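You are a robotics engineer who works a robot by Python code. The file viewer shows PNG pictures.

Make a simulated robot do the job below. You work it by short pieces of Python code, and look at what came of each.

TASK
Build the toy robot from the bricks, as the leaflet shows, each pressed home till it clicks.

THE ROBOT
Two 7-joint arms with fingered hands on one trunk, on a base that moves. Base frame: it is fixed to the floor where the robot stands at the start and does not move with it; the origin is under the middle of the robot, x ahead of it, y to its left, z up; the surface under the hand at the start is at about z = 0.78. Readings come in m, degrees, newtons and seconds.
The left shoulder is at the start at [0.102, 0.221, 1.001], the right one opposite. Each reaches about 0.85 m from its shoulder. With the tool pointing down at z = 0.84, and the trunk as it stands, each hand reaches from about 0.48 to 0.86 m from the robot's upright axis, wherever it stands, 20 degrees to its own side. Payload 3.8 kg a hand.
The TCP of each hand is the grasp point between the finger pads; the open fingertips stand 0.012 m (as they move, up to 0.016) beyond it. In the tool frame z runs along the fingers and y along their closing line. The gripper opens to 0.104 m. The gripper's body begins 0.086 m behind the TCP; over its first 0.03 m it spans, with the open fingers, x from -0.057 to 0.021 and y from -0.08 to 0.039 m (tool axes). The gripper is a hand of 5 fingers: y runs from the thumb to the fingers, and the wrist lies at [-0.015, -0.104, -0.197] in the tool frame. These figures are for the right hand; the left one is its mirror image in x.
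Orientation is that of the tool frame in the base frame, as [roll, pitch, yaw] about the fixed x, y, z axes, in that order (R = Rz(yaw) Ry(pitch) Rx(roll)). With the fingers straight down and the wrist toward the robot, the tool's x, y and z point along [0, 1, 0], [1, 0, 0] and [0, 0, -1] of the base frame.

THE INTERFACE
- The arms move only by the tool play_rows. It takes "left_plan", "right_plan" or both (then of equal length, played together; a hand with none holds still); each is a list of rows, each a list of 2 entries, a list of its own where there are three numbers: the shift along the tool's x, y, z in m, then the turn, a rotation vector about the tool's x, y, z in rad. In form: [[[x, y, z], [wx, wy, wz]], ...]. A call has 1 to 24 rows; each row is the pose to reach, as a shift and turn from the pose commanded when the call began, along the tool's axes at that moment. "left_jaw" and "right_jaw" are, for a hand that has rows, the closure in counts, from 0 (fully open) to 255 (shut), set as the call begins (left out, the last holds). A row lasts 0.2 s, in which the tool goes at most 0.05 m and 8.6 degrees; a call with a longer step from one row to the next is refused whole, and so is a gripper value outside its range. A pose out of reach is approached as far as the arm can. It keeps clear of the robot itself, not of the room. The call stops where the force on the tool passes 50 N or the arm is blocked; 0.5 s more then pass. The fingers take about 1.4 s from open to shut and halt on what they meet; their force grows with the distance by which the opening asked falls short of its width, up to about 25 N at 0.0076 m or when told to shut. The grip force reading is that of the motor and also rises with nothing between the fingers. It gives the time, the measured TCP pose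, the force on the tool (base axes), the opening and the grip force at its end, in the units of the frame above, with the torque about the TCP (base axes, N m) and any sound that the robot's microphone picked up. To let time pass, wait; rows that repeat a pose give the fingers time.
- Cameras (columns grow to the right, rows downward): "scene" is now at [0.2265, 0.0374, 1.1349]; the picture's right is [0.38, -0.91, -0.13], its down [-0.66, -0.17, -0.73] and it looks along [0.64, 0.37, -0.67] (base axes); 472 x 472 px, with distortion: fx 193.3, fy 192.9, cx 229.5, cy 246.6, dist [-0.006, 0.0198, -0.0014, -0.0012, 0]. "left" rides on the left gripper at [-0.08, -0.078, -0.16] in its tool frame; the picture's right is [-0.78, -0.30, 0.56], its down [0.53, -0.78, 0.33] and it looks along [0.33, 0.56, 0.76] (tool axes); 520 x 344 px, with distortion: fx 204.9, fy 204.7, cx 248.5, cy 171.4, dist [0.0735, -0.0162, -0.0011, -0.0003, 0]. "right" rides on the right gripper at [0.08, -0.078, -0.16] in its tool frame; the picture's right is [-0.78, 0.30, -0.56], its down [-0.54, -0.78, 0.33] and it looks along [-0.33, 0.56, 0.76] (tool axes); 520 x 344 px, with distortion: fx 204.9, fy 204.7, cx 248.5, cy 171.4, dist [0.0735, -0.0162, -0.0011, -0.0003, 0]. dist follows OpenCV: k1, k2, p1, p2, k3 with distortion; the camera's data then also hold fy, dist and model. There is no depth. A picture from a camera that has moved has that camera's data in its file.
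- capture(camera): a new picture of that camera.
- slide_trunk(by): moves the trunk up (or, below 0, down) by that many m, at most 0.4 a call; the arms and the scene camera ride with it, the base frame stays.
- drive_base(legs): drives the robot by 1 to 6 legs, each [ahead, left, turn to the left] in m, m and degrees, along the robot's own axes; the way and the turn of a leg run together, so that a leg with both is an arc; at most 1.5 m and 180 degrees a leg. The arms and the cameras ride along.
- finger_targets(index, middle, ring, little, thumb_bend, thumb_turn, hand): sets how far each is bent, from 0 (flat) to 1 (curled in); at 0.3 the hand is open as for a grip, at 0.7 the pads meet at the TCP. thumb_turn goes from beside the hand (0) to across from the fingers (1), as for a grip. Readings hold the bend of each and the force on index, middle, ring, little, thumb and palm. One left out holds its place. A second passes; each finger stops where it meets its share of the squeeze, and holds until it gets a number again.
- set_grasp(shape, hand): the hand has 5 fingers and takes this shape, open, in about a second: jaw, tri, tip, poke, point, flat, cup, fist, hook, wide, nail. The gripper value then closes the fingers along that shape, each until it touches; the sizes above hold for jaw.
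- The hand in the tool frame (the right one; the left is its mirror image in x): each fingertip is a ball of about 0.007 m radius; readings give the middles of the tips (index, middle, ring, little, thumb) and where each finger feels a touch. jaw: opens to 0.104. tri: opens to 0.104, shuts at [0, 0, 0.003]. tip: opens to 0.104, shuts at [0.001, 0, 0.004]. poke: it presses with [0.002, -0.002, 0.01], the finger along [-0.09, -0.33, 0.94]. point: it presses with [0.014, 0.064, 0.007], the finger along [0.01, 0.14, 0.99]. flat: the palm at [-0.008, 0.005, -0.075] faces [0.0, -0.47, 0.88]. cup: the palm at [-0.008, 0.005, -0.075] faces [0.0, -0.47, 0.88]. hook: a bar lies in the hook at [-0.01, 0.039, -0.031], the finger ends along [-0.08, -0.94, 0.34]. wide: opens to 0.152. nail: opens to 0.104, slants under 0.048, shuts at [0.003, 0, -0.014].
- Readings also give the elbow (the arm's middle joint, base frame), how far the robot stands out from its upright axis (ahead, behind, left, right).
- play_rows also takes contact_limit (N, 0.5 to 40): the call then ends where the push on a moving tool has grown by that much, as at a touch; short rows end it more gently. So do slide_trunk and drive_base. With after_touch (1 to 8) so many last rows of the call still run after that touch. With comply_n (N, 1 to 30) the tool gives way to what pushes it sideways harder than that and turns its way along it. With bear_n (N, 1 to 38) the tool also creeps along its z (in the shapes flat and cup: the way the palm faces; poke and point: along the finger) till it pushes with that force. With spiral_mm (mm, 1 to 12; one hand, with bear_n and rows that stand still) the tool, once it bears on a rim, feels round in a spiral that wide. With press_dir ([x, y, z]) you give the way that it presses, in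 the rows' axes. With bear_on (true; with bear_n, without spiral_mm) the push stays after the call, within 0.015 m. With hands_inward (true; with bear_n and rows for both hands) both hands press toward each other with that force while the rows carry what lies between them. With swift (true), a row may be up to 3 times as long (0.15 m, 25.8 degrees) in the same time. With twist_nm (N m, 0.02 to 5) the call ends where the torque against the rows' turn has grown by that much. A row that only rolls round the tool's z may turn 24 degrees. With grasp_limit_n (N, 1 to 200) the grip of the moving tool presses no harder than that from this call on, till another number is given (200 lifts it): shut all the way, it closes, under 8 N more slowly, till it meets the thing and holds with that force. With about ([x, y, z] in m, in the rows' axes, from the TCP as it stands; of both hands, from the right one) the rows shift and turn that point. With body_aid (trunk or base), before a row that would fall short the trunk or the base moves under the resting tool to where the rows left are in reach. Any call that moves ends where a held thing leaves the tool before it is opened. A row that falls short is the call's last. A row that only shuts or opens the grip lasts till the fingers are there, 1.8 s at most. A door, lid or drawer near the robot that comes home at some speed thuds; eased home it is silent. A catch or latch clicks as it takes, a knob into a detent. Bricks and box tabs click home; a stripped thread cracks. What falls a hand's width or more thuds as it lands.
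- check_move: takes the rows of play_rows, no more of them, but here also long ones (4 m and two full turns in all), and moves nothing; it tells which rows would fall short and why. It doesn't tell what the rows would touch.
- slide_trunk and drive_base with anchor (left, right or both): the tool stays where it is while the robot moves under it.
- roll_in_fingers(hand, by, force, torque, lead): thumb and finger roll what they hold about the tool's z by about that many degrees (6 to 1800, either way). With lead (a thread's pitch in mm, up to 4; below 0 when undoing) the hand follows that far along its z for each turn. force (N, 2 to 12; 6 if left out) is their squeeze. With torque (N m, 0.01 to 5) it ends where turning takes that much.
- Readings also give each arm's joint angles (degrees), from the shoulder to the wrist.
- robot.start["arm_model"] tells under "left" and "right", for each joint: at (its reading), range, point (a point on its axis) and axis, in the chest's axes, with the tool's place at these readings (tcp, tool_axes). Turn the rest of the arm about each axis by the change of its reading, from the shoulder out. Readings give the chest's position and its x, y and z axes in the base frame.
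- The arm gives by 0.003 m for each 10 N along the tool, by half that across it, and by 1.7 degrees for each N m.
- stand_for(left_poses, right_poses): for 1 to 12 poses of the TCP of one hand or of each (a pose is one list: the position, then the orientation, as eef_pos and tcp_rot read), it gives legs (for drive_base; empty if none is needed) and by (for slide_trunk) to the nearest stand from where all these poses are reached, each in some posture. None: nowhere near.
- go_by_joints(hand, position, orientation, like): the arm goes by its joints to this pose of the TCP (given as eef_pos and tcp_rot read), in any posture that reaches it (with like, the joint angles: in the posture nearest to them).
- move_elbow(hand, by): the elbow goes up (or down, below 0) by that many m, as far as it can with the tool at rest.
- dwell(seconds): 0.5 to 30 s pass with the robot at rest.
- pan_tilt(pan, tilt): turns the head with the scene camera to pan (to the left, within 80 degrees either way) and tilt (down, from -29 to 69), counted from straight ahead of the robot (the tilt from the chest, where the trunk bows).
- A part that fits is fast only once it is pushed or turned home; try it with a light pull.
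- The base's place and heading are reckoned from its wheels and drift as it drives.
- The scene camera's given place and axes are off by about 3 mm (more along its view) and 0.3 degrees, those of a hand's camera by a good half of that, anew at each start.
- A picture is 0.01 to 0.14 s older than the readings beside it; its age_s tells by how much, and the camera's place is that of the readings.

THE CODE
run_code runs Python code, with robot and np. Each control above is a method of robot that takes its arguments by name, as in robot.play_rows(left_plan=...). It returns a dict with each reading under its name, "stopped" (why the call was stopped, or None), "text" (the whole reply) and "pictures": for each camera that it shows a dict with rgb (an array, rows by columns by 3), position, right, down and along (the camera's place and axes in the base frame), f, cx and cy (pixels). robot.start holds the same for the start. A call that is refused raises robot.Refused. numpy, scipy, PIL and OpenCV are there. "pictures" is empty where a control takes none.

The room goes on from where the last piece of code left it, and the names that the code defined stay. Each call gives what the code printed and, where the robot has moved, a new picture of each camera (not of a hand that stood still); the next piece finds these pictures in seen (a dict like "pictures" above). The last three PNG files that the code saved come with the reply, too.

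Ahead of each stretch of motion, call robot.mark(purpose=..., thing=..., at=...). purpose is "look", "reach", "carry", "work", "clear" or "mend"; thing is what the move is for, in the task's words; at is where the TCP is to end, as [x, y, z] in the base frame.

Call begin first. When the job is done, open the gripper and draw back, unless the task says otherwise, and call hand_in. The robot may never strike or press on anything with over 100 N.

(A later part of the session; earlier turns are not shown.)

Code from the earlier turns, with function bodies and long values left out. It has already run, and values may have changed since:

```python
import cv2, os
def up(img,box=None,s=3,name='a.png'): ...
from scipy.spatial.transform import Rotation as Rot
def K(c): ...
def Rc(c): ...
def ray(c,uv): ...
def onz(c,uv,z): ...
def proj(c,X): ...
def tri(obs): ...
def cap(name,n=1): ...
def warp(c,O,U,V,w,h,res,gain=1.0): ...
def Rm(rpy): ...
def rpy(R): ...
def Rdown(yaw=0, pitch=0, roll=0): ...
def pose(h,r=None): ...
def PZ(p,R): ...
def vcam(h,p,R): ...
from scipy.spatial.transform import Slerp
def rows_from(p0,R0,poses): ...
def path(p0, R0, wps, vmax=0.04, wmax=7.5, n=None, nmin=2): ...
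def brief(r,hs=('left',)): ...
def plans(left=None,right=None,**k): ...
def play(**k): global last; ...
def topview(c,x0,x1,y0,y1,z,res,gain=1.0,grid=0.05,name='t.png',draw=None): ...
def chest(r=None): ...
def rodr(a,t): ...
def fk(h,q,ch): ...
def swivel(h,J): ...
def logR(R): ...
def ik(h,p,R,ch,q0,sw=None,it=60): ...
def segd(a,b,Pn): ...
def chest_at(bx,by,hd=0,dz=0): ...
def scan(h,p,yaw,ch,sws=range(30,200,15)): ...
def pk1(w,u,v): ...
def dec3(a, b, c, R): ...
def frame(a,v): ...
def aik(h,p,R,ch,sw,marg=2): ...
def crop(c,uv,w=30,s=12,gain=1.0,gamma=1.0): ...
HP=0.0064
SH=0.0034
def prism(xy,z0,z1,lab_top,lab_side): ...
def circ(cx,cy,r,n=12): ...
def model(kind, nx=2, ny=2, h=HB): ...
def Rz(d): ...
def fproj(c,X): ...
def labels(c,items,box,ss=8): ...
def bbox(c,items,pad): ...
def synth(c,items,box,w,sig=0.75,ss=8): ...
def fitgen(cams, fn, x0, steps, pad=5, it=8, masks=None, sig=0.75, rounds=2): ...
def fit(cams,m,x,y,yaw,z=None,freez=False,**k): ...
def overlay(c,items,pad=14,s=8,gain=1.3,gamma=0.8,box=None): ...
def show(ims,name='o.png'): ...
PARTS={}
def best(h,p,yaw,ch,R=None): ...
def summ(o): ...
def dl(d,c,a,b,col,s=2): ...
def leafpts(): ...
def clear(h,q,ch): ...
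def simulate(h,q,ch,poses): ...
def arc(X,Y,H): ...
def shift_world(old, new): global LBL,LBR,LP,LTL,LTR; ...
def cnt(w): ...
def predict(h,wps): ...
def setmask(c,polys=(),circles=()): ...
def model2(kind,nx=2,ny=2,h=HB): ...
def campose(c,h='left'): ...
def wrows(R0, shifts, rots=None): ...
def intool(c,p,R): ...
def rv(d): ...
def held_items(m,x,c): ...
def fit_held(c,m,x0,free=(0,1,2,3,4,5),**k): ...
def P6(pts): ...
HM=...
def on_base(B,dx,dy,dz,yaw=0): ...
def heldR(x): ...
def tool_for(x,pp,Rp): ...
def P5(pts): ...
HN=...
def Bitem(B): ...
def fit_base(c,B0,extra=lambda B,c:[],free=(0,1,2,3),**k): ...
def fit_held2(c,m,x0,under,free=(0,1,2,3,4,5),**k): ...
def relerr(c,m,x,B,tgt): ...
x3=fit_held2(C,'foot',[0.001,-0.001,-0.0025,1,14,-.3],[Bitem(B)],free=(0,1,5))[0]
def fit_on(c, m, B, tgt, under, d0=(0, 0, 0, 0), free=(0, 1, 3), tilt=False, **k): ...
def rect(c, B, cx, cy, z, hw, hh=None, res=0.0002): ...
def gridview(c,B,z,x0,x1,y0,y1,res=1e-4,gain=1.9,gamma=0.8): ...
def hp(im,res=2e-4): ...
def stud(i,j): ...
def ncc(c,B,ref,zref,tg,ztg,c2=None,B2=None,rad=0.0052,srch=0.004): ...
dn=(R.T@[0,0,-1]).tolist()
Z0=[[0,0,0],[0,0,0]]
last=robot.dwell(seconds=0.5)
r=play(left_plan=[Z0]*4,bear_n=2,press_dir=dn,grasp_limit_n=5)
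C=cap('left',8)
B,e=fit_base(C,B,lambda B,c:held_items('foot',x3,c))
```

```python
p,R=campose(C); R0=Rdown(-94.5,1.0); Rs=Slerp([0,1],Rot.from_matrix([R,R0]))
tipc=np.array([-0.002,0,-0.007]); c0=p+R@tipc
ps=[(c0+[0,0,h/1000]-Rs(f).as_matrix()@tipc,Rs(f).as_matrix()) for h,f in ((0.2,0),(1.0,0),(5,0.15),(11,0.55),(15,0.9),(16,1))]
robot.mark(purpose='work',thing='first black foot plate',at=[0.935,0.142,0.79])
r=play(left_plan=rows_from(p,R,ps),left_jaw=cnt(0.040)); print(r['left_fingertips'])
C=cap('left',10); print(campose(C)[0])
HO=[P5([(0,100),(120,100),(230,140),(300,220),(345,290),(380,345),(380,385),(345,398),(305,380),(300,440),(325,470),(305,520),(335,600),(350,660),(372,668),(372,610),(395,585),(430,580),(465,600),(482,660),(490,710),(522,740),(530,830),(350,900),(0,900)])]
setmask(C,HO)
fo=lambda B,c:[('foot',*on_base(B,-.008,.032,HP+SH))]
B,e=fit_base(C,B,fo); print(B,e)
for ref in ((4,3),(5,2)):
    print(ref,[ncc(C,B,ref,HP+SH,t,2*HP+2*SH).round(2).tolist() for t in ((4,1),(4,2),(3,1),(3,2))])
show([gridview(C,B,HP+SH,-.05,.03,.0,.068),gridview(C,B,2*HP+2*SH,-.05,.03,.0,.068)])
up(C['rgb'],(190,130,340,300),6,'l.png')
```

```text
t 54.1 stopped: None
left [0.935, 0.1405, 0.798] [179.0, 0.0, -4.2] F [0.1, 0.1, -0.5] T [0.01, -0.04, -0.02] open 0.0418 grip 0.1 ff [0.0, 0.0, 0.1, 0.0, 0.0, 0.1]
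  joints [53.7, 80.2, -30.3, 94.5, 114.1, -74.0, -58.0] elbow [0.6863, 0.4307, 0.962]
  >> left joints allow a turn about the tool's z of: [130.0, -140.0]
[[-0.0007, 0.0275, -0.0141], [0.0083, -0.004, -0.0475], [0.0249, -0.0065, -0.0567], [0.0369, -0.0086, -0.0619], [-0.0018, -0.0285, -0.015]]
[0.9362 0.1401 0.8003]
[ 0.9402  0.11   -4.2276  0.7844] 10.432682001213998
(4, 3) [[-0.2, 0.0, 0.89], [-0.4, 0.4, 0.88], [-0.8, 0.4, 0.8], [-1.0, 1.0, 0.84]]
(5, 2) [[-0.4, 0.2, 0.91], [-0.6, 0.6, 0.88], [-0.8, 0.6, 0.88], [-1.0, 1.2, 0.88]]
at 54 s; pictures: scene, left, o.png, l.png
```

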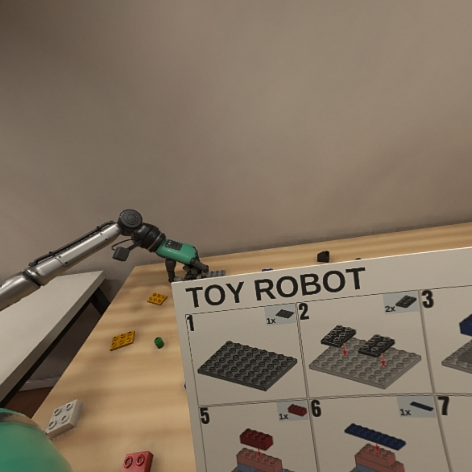

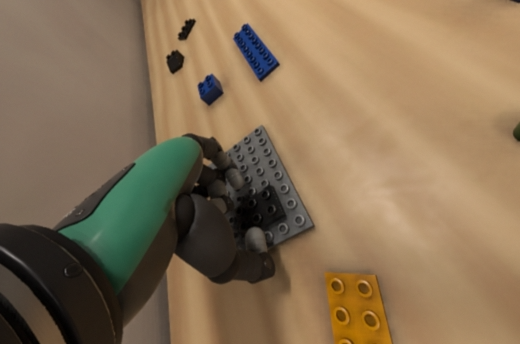

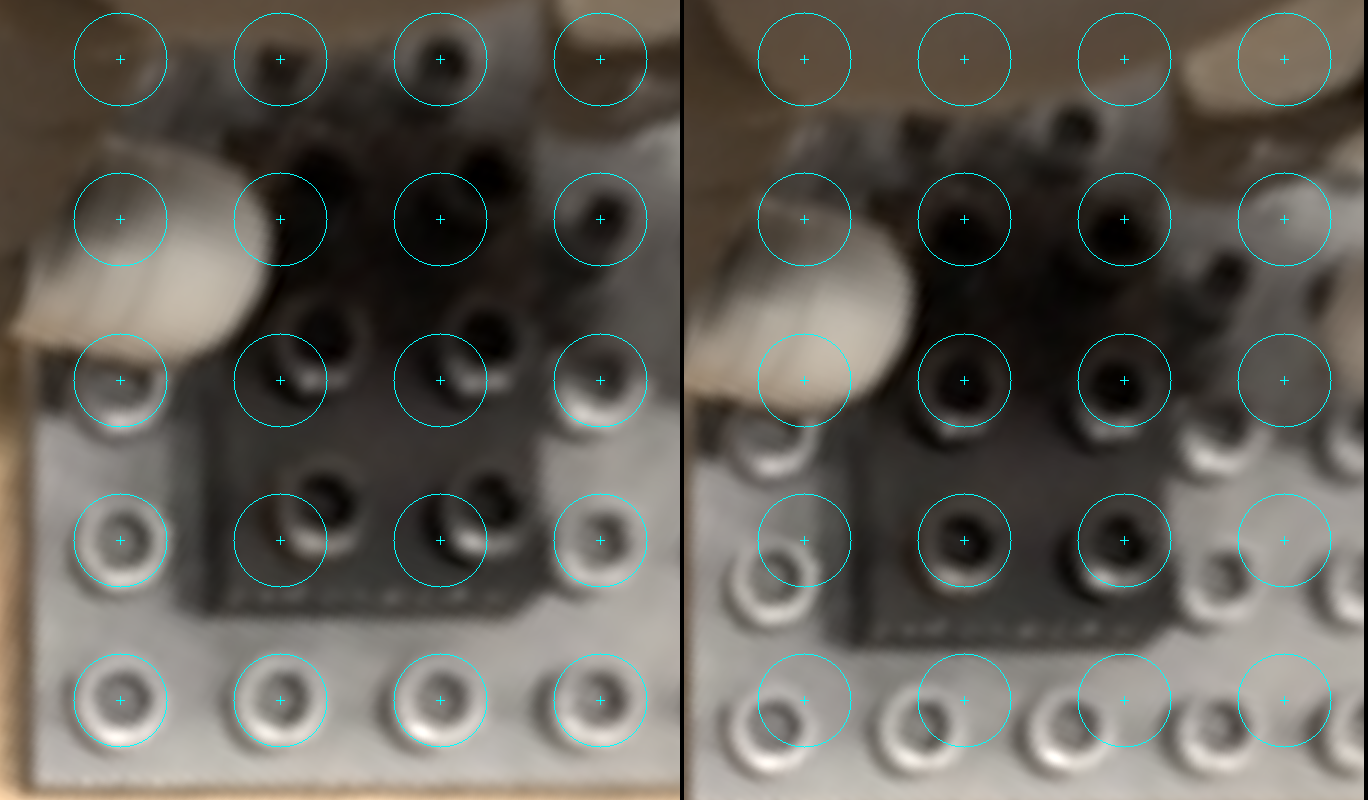

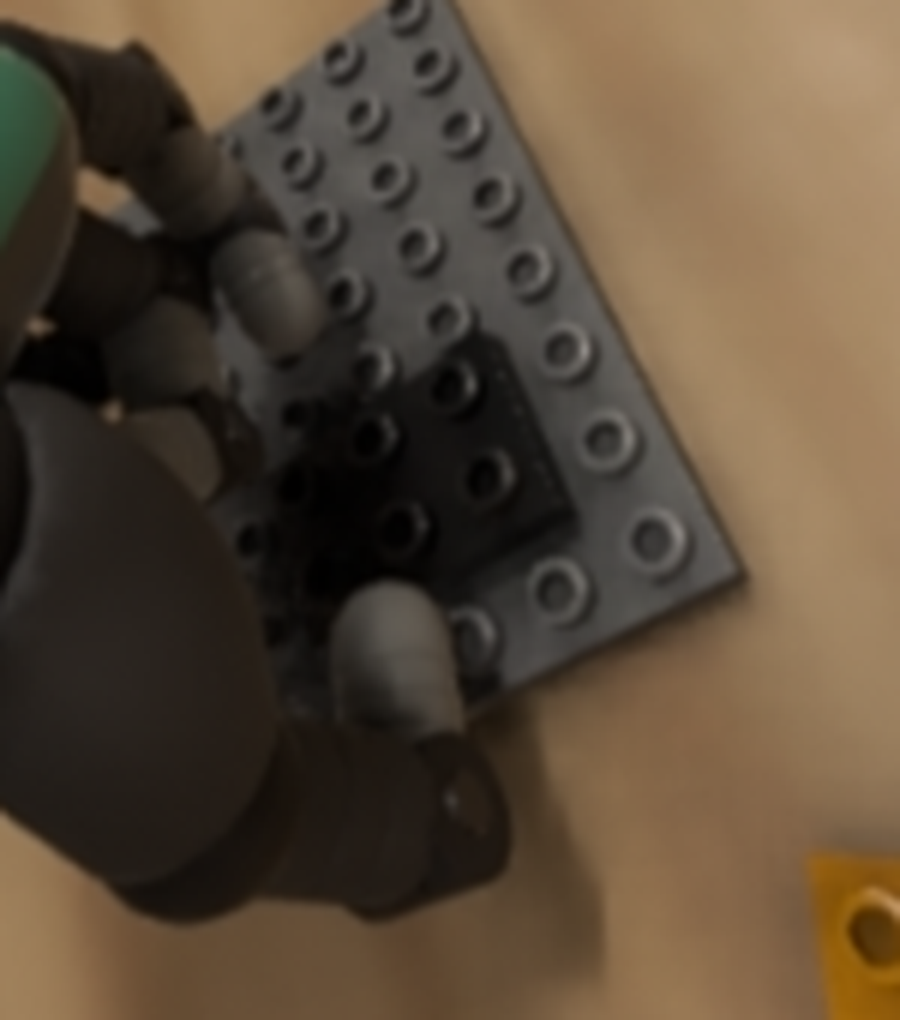

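```python
def tipmid(r): 
    t=np.array(r['left_fingertips']); return (t[0]+t[4])/2
p,R=campose(C); pf,_=on_base(B,-.008,.032,0); lat=pf-(p+R@[-0.003,0,-0.006]); lat[2]=0; print(lat)
r=play(left_plan=wrows(R,[lat*.5,lat,lat]),left_jaw=255,grasp_limit_n=15); print(r['left_fingertips'])
r=play(left_plan=wrows(R,[[0,0,-d/1000] for d in np.arange(2,24.1,1.5)]),contact_limit=30); print(r['left_fingertips'])
C=cap('left',10); print(campose(C)[0]); up(C['rgb'],(190,130,340,300),6,'l.png')
```

```text
[0.0013 0.0021 0.    ]
t 55.2 stopped: None
left [0.9364, 0.143, 0.7974] [179.0, 0.0, -4.2] F [0.2, 0.0, -0.4] T [0.01, 0.01, -0.01] open 0.0207 grip 0.1 ff [0.0, 0.0, 0.0, 0.0, 0.0, 0.1]
  joints [53.6, 80.3, -30.3, 94.2, 114.3, -74.1, -58.4] elbow [0.6863, 0.4307, 0.962]
  >> left joints allow a turn about the tool's z of: [120.0, -140.0]
[[-0.0034, 0.0146, -0.0143], [0.0083, -0.004, -0.0475], [0.0249, -0.0065, -0.0567], [0.0369, -0.0086, -0.0619], [-0.0022, -0.02, -0.0144]]
t 58.6 stopped: None
left [0.9359, 0.1425, 0.7883] [178.7, -0.5, -4.2] F [-2.1, 2.6, 22.0] T [0.08, -0.03, -0.03] open 0.0 grip 15.1 ff [0.0, 0.0, 0.0, 0.0, 0.0, 0.1]
  joints [51.9, 80.3, -30.5, 93.9, 114.4, -72.3, -59.8] elbow [0.6856, 0.4327, 0.9613]
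  >> left joints allow a turn about the tool's z of: [130.0, -140.0]
  >> heard: click
[[-0.0048, 0.003, -0.0162], [0.0079, -0.0019, -0.0592], [0.0256, -0.0035, -0.0643], [0.0367, -0.0049, -0.0702], [-0.0014, -0.0061, -0.0158]]
[0.9353 0.1438 0.7897]
at 59 s; pictures: scene, right, left, l.png
```

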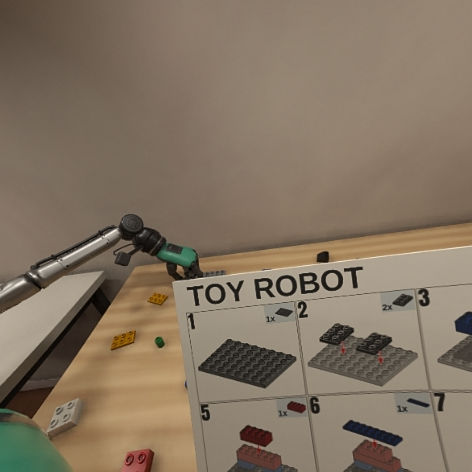

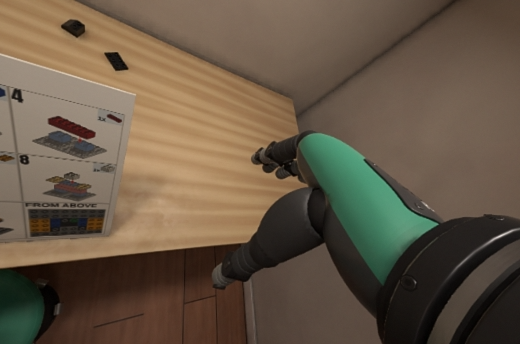

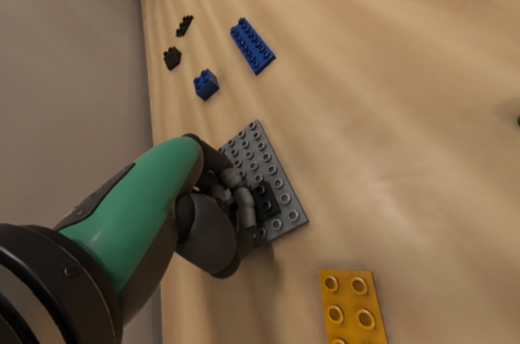

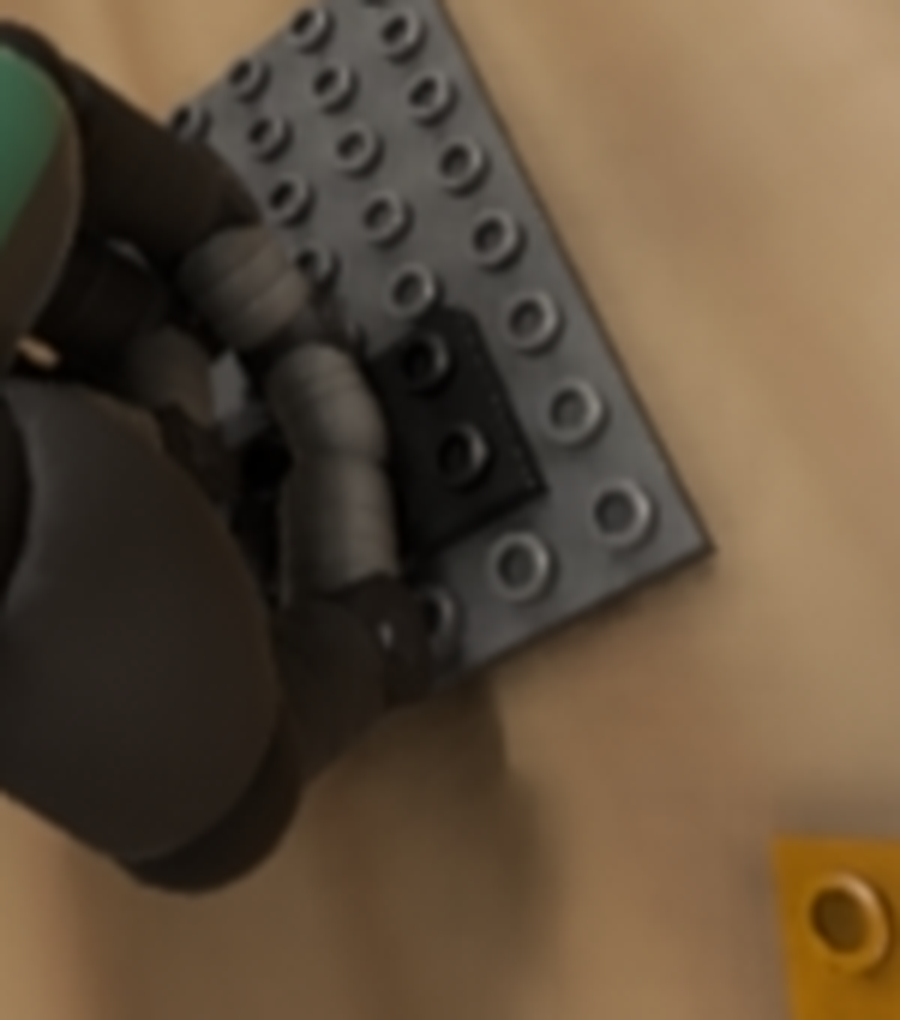

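```python
C.pop('mask',None)
for n in ('foot2','slope','blue2','p8'):
    m,v=PARTS[n]; w,e=fit([C],m,*v[:3],z=0.7825); print(n,w,w-v[:3],round(e,1))
v=PARTS['foot2'][1]; print(v)
p,R=pose('left'); Rg=Rdown(v[2]-90,1.3)
wp=[(p+[0,-0.004,0.035],R),(np.array([0.93,0.05,0.86]),Rdown(-88,1)),(np.array([0.92,-0.27,0.85]),Rdown(-62,1.3)),(np.array([v[0],v[1],0.812]),Rg)]
predict('left',wp)
pl=plans(left=wp,vmax=0.04); print(len(pl['left_plan'])); print(robot.check_move(**pl)['text'])
predict('left',wp+[(np.array([v[0],v[1],0.774]),Rg)])
```

```text
foot2 [ 0.9172 -0.3407 29.9874] [-0.0019  0.0044 -2.6546] 8.1
slope [  0.9703  -0.2545 244.6411] [-0.0023  0.0041 -0.1545] 7.2
blue2 [ 0.9246 -0.0767 -4.2993] [-0.0021  0.0042  2.4239] 7.9
p8 [ 0.8405 -0.0792 -3.2063] [-0.0009  0.0041  0.1276] 8.1
[ 0.9191 -0.3451 32.642 ]
ok True min gaps [ 89.  38.  47.  45. 118. 184. 144. 245.] q end [ 96.  -0. -59.  45.  52. -64.  12.] swivel 57
16
every row is in reach
left fingertips at the last pose, as now bent (base frame): [[0.917, -0.35, 0.812], [0.925, -0.338, 0.855], [0.938, -0.327, 0.862], [0.947, -0.32, 0.866], [0.915, -0.339, 0.812]]
ok True min gaps [ 89.  38.  48.  46. 120. 184. 144. 245.] q end [ 93.  -0. -60.  44.  50. -60.  12.] swivel 57
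at 59 s; pictures: scene
```

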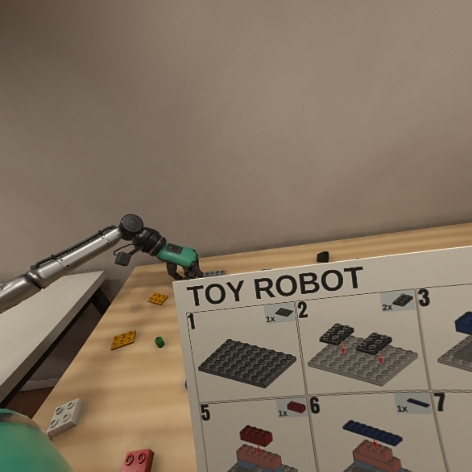

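```python
pc=np.array([0.9364,0.143,0.7744]); Rcm=Rdown(-94.2,1.0)
wp=[(np.array([0.936,0.138,0.825]),Rcm),(np.array([0.93,0.05,0.86]),Rdown(-88,1)),(np.array([0.92,-0.27,0.85]),Rdown(-62,1.3)),(np.array([0.918,-0.343,0.808]),Rdown(-58,1.3))]
ps=path(pc,Rcm,wp,vmax=0.038)
robot.mark(purpose='reach',thing='second black foot plate',at=[0.918,-0.343,0.775])
r=play(left_plan=rows_from(pc,Rcm,ps)); print(clear('left',r['left_joint angles'],chest()))
C=cap('left',8); print(campose(C)[0]); up(C['rgb'],(170,110,380,320),5,'l.png')
```

```text
t 62.3 stopped: None
left [0.9172, -0.3425, 0.8093] [178.9, -0.1, 32.0] F [0.8, -0.4, 0.3] T [0.02, -0.04, 0.0] open 0.0 grip 15.4 ff [0.0, 0.0, 0.1, 0.0, 0.0, 0.0]
  joints [95.1, 0.5, -58.3, 46.9, 50.5, -64.7, 11.6] elbow [0.7308, 0.0495, 0.9518]
  >> left joints allow a turn about the tool's z of: [30.0, -50.0]
[0.0874 0.0393 0.0523 0.0517 0.1254 0.185  0.1552 0.2602]
[ 0.9186 -0.3429  0.8107]
at 62 s; pictures: scene, left, l.png
```

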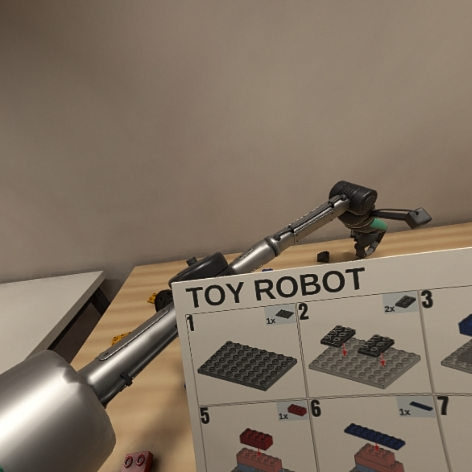

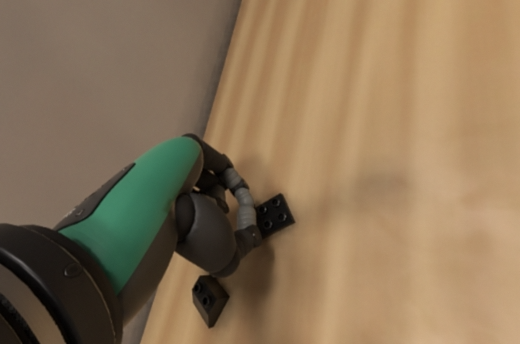

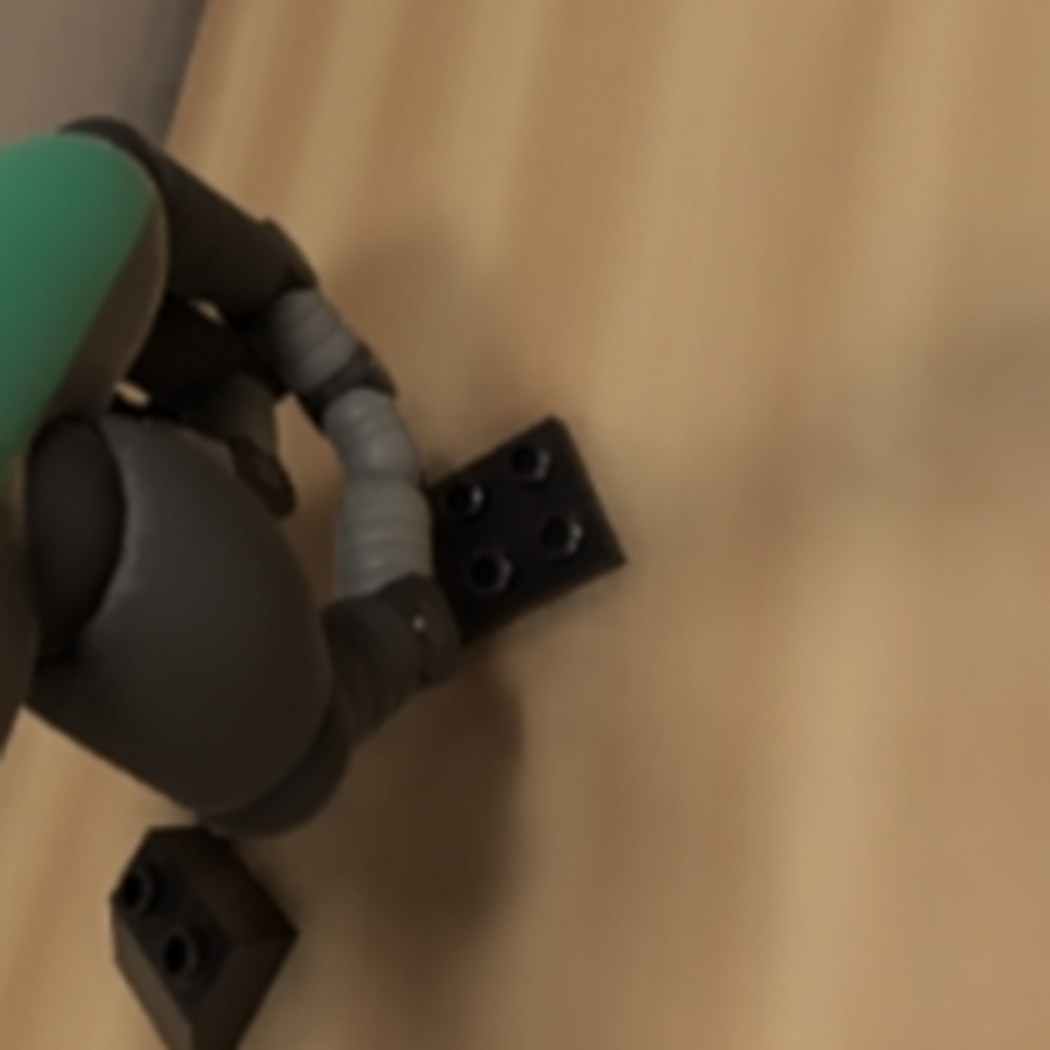

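```python
HC=[P5([(0,100),(120,100),(285,220),(400,380),(425,470),(440,500),(445,580),(468,630),(465,680),(360,760),(320,830),(230,840),(0,720)])]
setmask(C,HC)
v,e=fit([C],'foot',0.918,-0.343,32,z=0.7825); q=intool(C,np.array([v[0],v[1],0.7825]),Rz(v[2]))[0]; print(v,e,q)
w,e=fit([C],'slope',*PARTS['slope'][1],z=0.7825); print('slope',w,e); PARTS['slope']=('slope',w)
show([overlay(C,[('foot',np.array([v[0],v[1],.7825]),Rz(v[2]))],10,10,gain=2),overlay(C,[('slope',np.array([w[0],w[1],.7825]),Rz(w[2]))],10,10,gain=2)])
def descend(c,ptip,Rg,tip,z_fast,z_end,step=0.001,**k):
    # bring tool point `tip` over ptip (camera frame), sink quickly by z_fast then slowly to z_end
    p,R=campose(c); Rs=Slerp([0,1],Rot.from_matrix([R,Rg])); lat=np.array(ptip)-(p+Rg@tip); lat[2]=0
    n=max(2,int(np.ceil(z_fast/0.005))); ds=list(np.linspace(0,z_fast,n+1)[1:])+[z_fast+0.0025]+list(np.arange(z_fast+0.004,z_end+1e-6,step))
    ps=[]
    for i,d in enumerate(ds):
        f=min(1,(i+1)/max(1,n-1)); ps.append((p+lat*f+[0,0,-d],Rs(f).as_matrix()))
    return play(left_plan=rows_from(p,R,ps),**k)
assert abs(v[2]-32)<4 and np.hypot(q[0],q[1])<0.01
r=descend(C,[v[0],v[1],0],Rdown(v[2]-90,1.3),[-0.001,-0.0005,-0.006],0.027,0.040,contact_limit=3,left_jaw=cnt(0.043)); print(r['left_fingertips'])
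C=cap('left',6); up(C['rgb'],(190,130,340,300),6,'l.png'); print(campose(C)[0])
```

```text
[ 0.9165 -0.3397 31.759 ] 6.287181460609009 [-0.0001 -0.0044  0.0281]
slope [  0.9697  -0.254  243.8199] 11.378373686843508
t 66.0 stopped: stopped in row 16 (left hand): the force on the tool changed by as much as was asked; the commanded pose now lies on the row's line, as far along as the tool got
left [0.9163, -0.3406, 0.7734] [179.0, -0.1, 32.0] F [0.5, 0.5, 1.6] T [0.02, 0.03, 0.03] open 0.0425 grip 0.0 ff [0.1, 0.1, 0.0, 0.1, 1.7, 0.1]
  joints [91.5, 1.1, -58.9, 47.7, 48.8, -61.9, 11.9] elbow [0.731, 0.0549, 0.9312]
  >> left_touch: [-, -, -, -, [0.0022, -0.0246, -0.0067]]
  >> left joints allow a turn about the tool's z of: [30.0, -60.0]
  >> stopped in row 16 (left hand): the force on the tool changed by as much as was asked; the commanded pose now lies on the row's line, as far along as the tool got
[[-0.0006, 0.0272, -0.0142], [0.0091, -0.0042, -0.0471], [0.0251, -0.0072, -0.0558], [0.0364, -0.0067, -0.0627], [-0.0016, -0.0298, -0.015]]
[ 0.9164 -0.3407  0.7746]
at 66 s; pictures: scene, left, o.png, l.png
```

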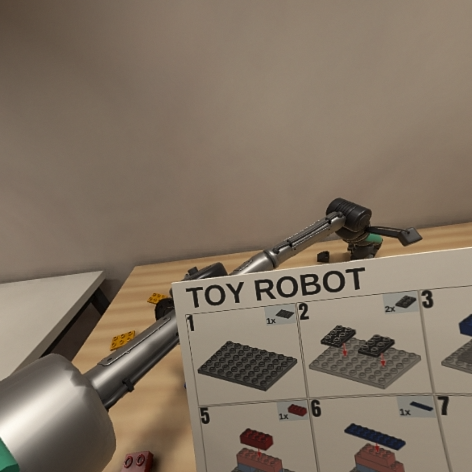

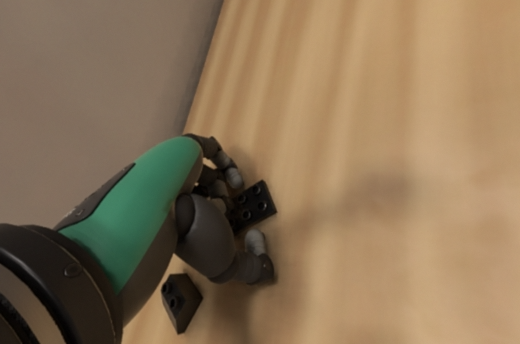

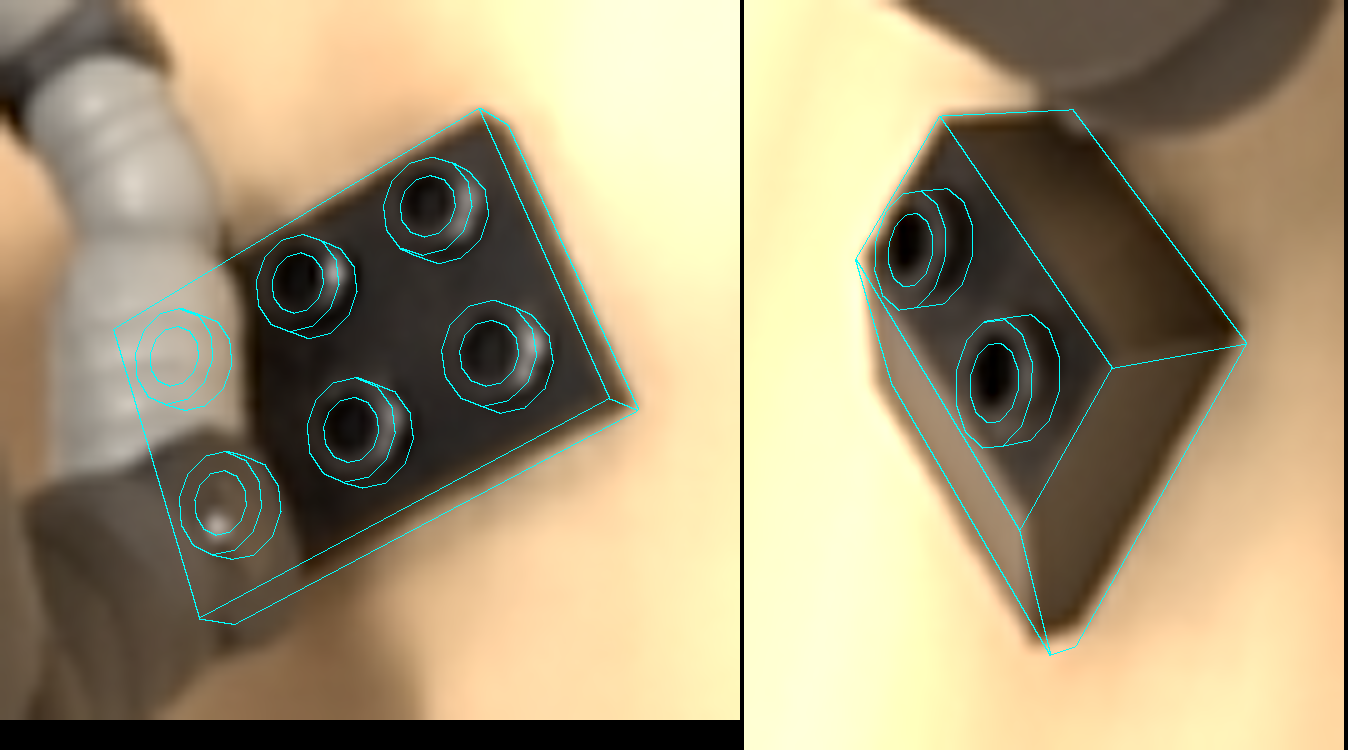

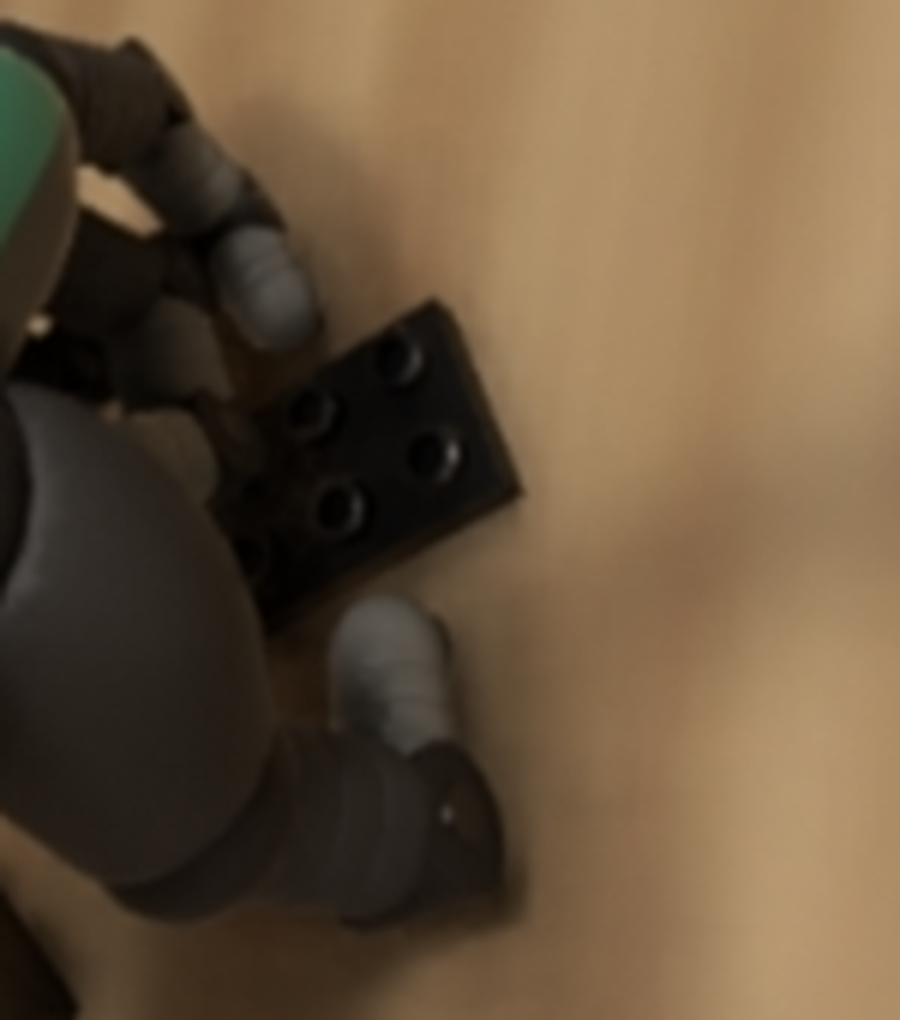

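```python
r=play(left_plan=[Z0,Z0,Z0],left_jaw=255,grasp_limit_n=5,bear_n=3); print(r['left_fingertips'])
p,R=pose('left')
robot.mark(purpose='carry',thing='second black foot plate',at=[0.93,0.079,0.787])
r=play(left_plan=wrows(R,[[0,0,d/1000] for d in (1,4,10,18,26,32)])); print(r['left_fingertips'])
C=cap('left',16); up(C['rgb'],(190,130,340,300),6,'l.png'); print(campose(C)[0])
setmask(C,HM)
for z0,ry in ((-0.003,0),(-0.001,14)):
    x,e=fit_held(C,'foot',[0,-0.001,z0,0,ry,0],it=12,pad=4); print(x,round(e,2))
show([overlay(C,held_items('foot',x,C),10,12,gain=2.5,gamma=0.7)])
```

```text
t 68.2 stopped: None
left [0.9162, -0.3404, 0.7734] [178.9, -0.1, 32.0] F [0.4, 0.4, 3.4] T [0.04, 0.01, 0.02] open 0.0264 grip 5.1 ff [5.8, 0.0, 0.0, 0.0, 7.5, 0.0]
  joints [91.4, 1.1, -58.9, 47.7, 48.8, -61.8, 12.0] elbow [0.731, 0.0549, 0.9312]
  >> left_mean force: [-0.08, 0.48, 3.83]
  >> left_touch: [[0.0, 0.015, -0.0097], -, -, -, [0.0, -0.0182, -0.0093]]
  >> right_mean force: [-0.25, -0.07, 0.28]
  >> left joints allow a turn about the tool's z of: [30.0, -60.0]
[[-0.0018, 0.02, -0.0151], [0.0089, -0.0026, -0.0573], [0.0251, -0.0059, -0.063], [0.0361, -0.0063, -0.069], [-0.0022, -0.0227, -0.0148]]
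t 69.9 stopped: None
left [0.9172, -0.3403, 0.8053] [178.9, 0.0, 32.0] F [-0.2, 0.5, 0.6] T [0.01, -0.01, 0.03] open 0.0259 grip 5.1 ff [4.6, 0.1, 0.1, 0.0, 4.7, 0.0]
  joints [93.9, 1.1, -57.6, 48.5, 49.4, -65.0, 11.9] elbow [0.7321, 0.0517, 0.9455]
  >> left_touch: [[0.001, 0.0147, -0.0099], -, -, -, [0.0011, -0.0172, -0.0082]]
  >> left joints allow a turn about the tool's z of: [30.0, -60.0]
[[-0.0018, 0.02, -0.0151], [0.0089, -0.0026, -0.0573], [0.025, -0.0058, -0.0635], [0.0361, -0.0063, -0.069], [-0.0016, -0.0231, -0.0138]]
[ 0.9162 -0.3413  0.8059]
[-0.0057 -0.0109 -0.021  11.6358  9.789  -2.6633] 8.37
[-0.0056 -0.0108 -0.0203 11.0262  8.3267 -2.0373] 8.4
at 70 s; pictures: scene, left, l.png, o.png
```

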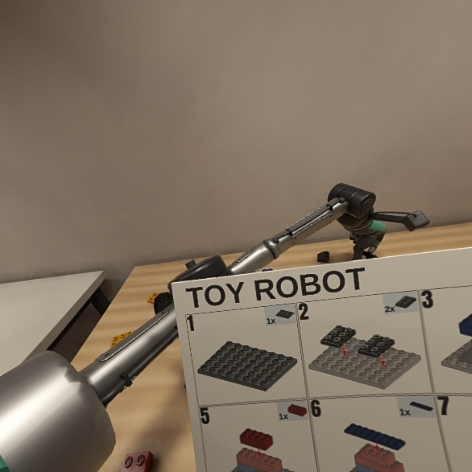

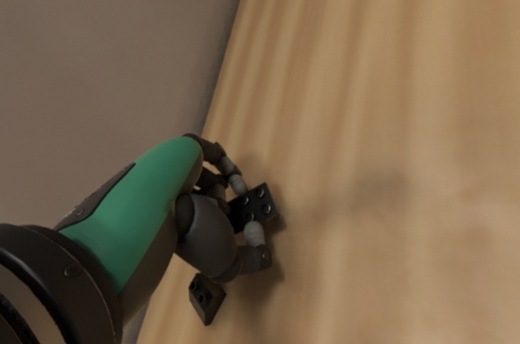

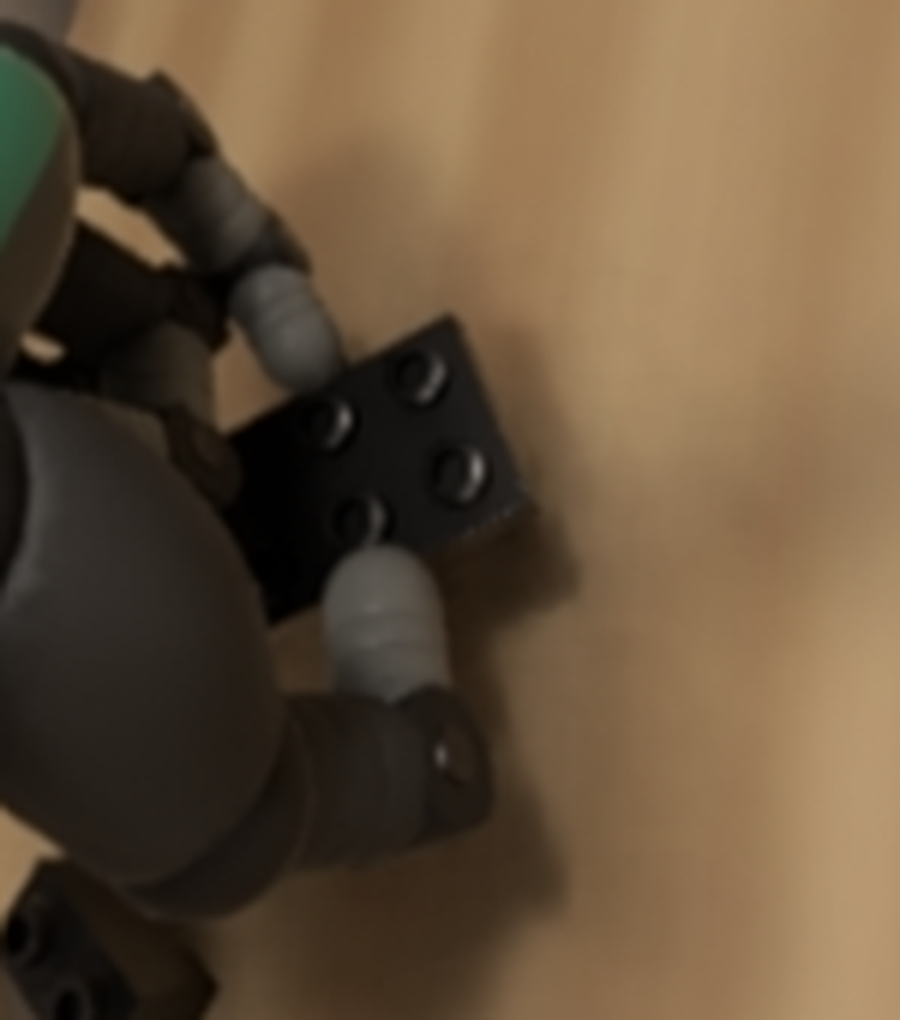

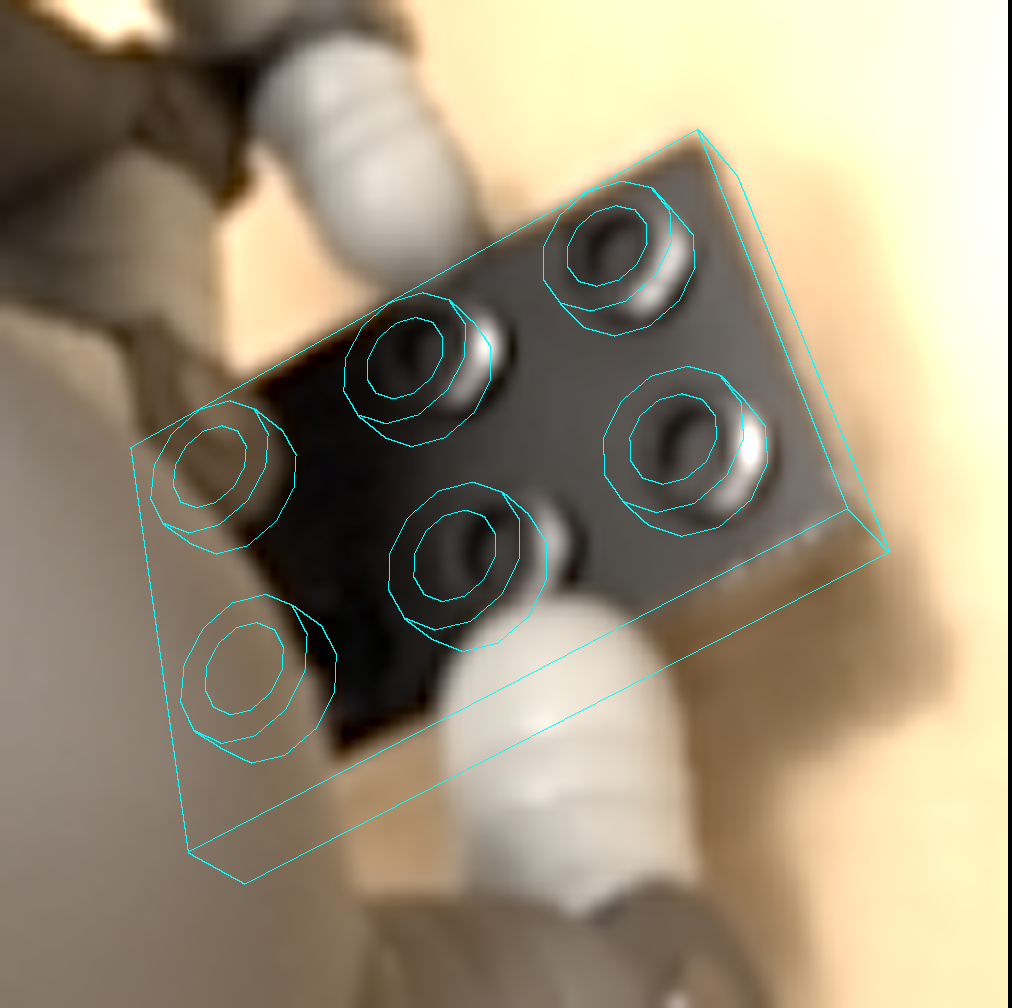

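```python
def synth(c,items,box,w,sig=0.75,ss=8):
    x0,y0,x1,y1=box; lab=labels(c,items,box,ss); H,W=y1-y0,x1-x0; B=[]
    wf=w.astype(np.float32); den=cv2.GaussianBlur(wf,(0,0),1.6)+1e-3
    def hpf(m): 
        d=den if m.ndim==2 else den[...,None]; ww=wf if m.ndim==2 else wf[...,None]
        return (m-0.9*cv2.GaussianBlur(m*ww,(0,0),1.6)/d)*ww
    for l in np.nonzero(np.bincount(lab.ravel()))[0]:
        m=cv2.resize((lab==l).astype(np.float32),(W,H),interpolation=cv2.INTER_AREA); m=cv2.GaussianBlur(m,(0,0),sig,borderType=cv2.BORDER_REPLICATE); B.append(hpf(m))
        if (l==0 or m.sum()>150):
            u,v=np.meshgrid(np.linspace(-1,1,W,dtype=np.float32),np.linspace(-1,1,H,dtype=np.float32)); B+=[hpf(m*u),hpf(m*v)]
    B=np.array(B,float).reshape(len(B),-1).T; img=hpf(c.get('f32',c['rgb'].astype(np.float32))[y0:y1,x0:x1]).reshape(-1,3).astype(float)
    co=np.linalg.solve(B.T@B+1e-4*np.eye(B.shape[1]),B.T@img); pred=B@co
    return (pred-img).ravel(),pred.reshape(H,W,3)
for z0,ry in ((-0.004,5),(-0.002,14)):
    x,e=fit_held(C,'foot',[0,-0.0015,z0,1,ry,0],free=(0,1,4,5),it=12,pad=3,sig=0.6); print(x,round(e,2))
    x,e=fit_held(C,'foot',x,it=12,pad=3,sig=0.6); print('   ',x,round(e,2))
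x,e=fit_held(C,'foot',[0,-0.0015,-0.0035,1,10,0],free=(0,1,4,5),it=12,pad=3,sig=0.6); print(x)
show([overlay(C,held_items('foot',x,C),10,12,gain=2.5,gamma=0.7)])
```

```text
[ 0.0012 -0.0012 -0.004   1.      6.8194  0.055 ] 5.58
    [-0.0013 -0.005  -0.0104  7.0827  9.4488 -2.0701] 5.13
[ 0.0008 -0.0008 -0.002   1.      9.4192 -0.3057] 5.31
    [ 0.     -0.0018 -0.0041 -0.223   9.3232 -0.2439] 5.04
[ 0.0003 -0.0016 -0.0035  1.      9.7464 -0.3966]
at 70 s; pictures: o.png
```

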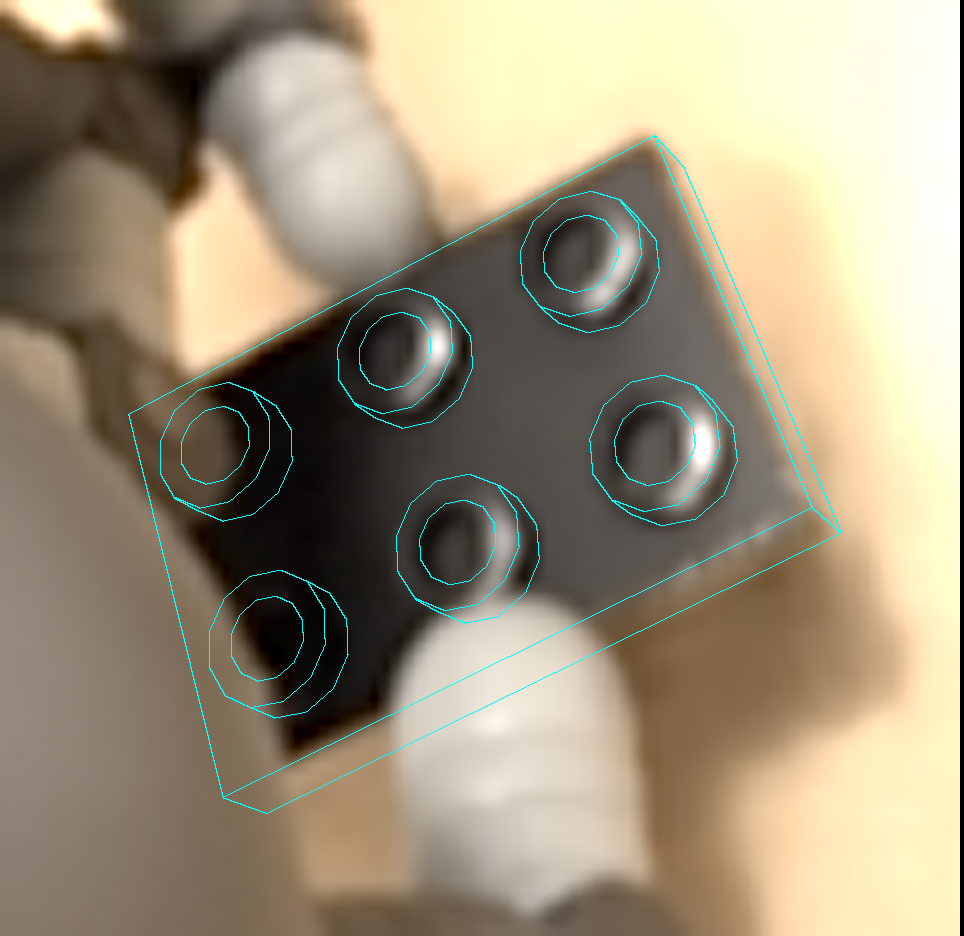

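```python
xh=np.array([0.0003,-0.0016,-0.0036,0.6,9.5,-0.3])
BASE=np.array([0.9408,0.110,-4.4,0.780]); T2=(-.008,-.032,HP)
pt,Rt=tool_for(xh,*on_base(BASE,-0.008,-0.032,HP+SH+0.010))
p,R=pose('left'); Rmid=Slerp([0,1],Rot.from_matrix([R,Rt]))([0.08,0.9]).as_matrix()
wp=[(np.array([0.917,-0.29,0.84]),Rmid[0]),(pt+[-0.003,-0.04,0.03],Rmid[1]),(pt,Rt)]
predict('left',wp)
pl=plans(left=wp,vmax=0.035,wmax=6.5); print(len(pl['left_plan']))
robot.mark(purpose='carry',thing='second black foot plate',at=list(pt-[0,0,0.012]))
r=play(**pl); print(r['left_fingertips'])
C=cap('left',12); setmask(C,HN); print(campose(C)[0])
built=[('foot',(-.008,.032,HP,0))]
def bitems(B): return [(m,*on_base(B,*t)) for m,t in built]
B,e=fit_base(C,BASE+[0,0,0,0.0025],lambda B,c:bitems(B)+held_items('foot',xh,c),sig=0.6,pad=3); print(B,e)
x2,e=fit_held2(C,'foot',xh,[Bitem(B)]+bitems(B),free=(0,1,4,5),sig=0.6,pad=3); print(x2,e)
print(relerr(C,'foot',xh,B,T2),relerr(C,'foot',x2,B,T2))
show([overlay(C,[Bitem(B)]+bitems(B)+held_items('foot',x2,C),box=(215,155,345,320),s=7,gain=1.6)])
```

```text
ok True min gaps [ 87.  42.  57.  57. 131. 184. 145. 247.] q end [ 62.  61. -30.  87. 103. -88. -46.] swivel 64
14
t 73.1 stopped: None
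left [0.9305, 0.0782, 0.7932] [179.2, 9.4, -4.9] F [0.1, -0.7, 0.1] T [0.01, 0.0, -0.01] open 0.0259 grip 5.2 ff [4.4, 0.0, 0.0, 0.0, 4.6, 0.1]
  joints [61.8, 61.7, -29.3, 86.5, 103.0, -87.7, -47.1] elbow [0.7239, 0.368, 0.9106]
  >> left_touch: [[0.0006, 0.015, -0.0088], -, -, -, [0.0004, -0.0177, -0.0071]]
  >> left joints allow a turn about the tool's z of: [110.0, -220.0]
[[-0.0019, 0.0188, -0.0151], [0.0089, -0.0026, -0.0573], [0.025, -0.0058, -0.0635], [0.0361, -0.0063, -0.069], [-0.0016, -0.0231, -0.0138]]
[0.9312 0.0787 0.795 ]
[ 0.9407  0.109  -4.269   0.7816] 4.939787961549135
[ 0.0005 -0.0016 -0.0036  0.6    13.2773 -0.2498] 5.10951917357586
(array([ 1.649 ,  2.7241, 10.4417]), array([-0.351 , -0.0288, -0.378 ])) (array([ 1.8234,  2.701 , 10.4129]), array([-0.3801, -3.806 , -0.3967]))
at 73 s; pictures: scene, left, o.png
```

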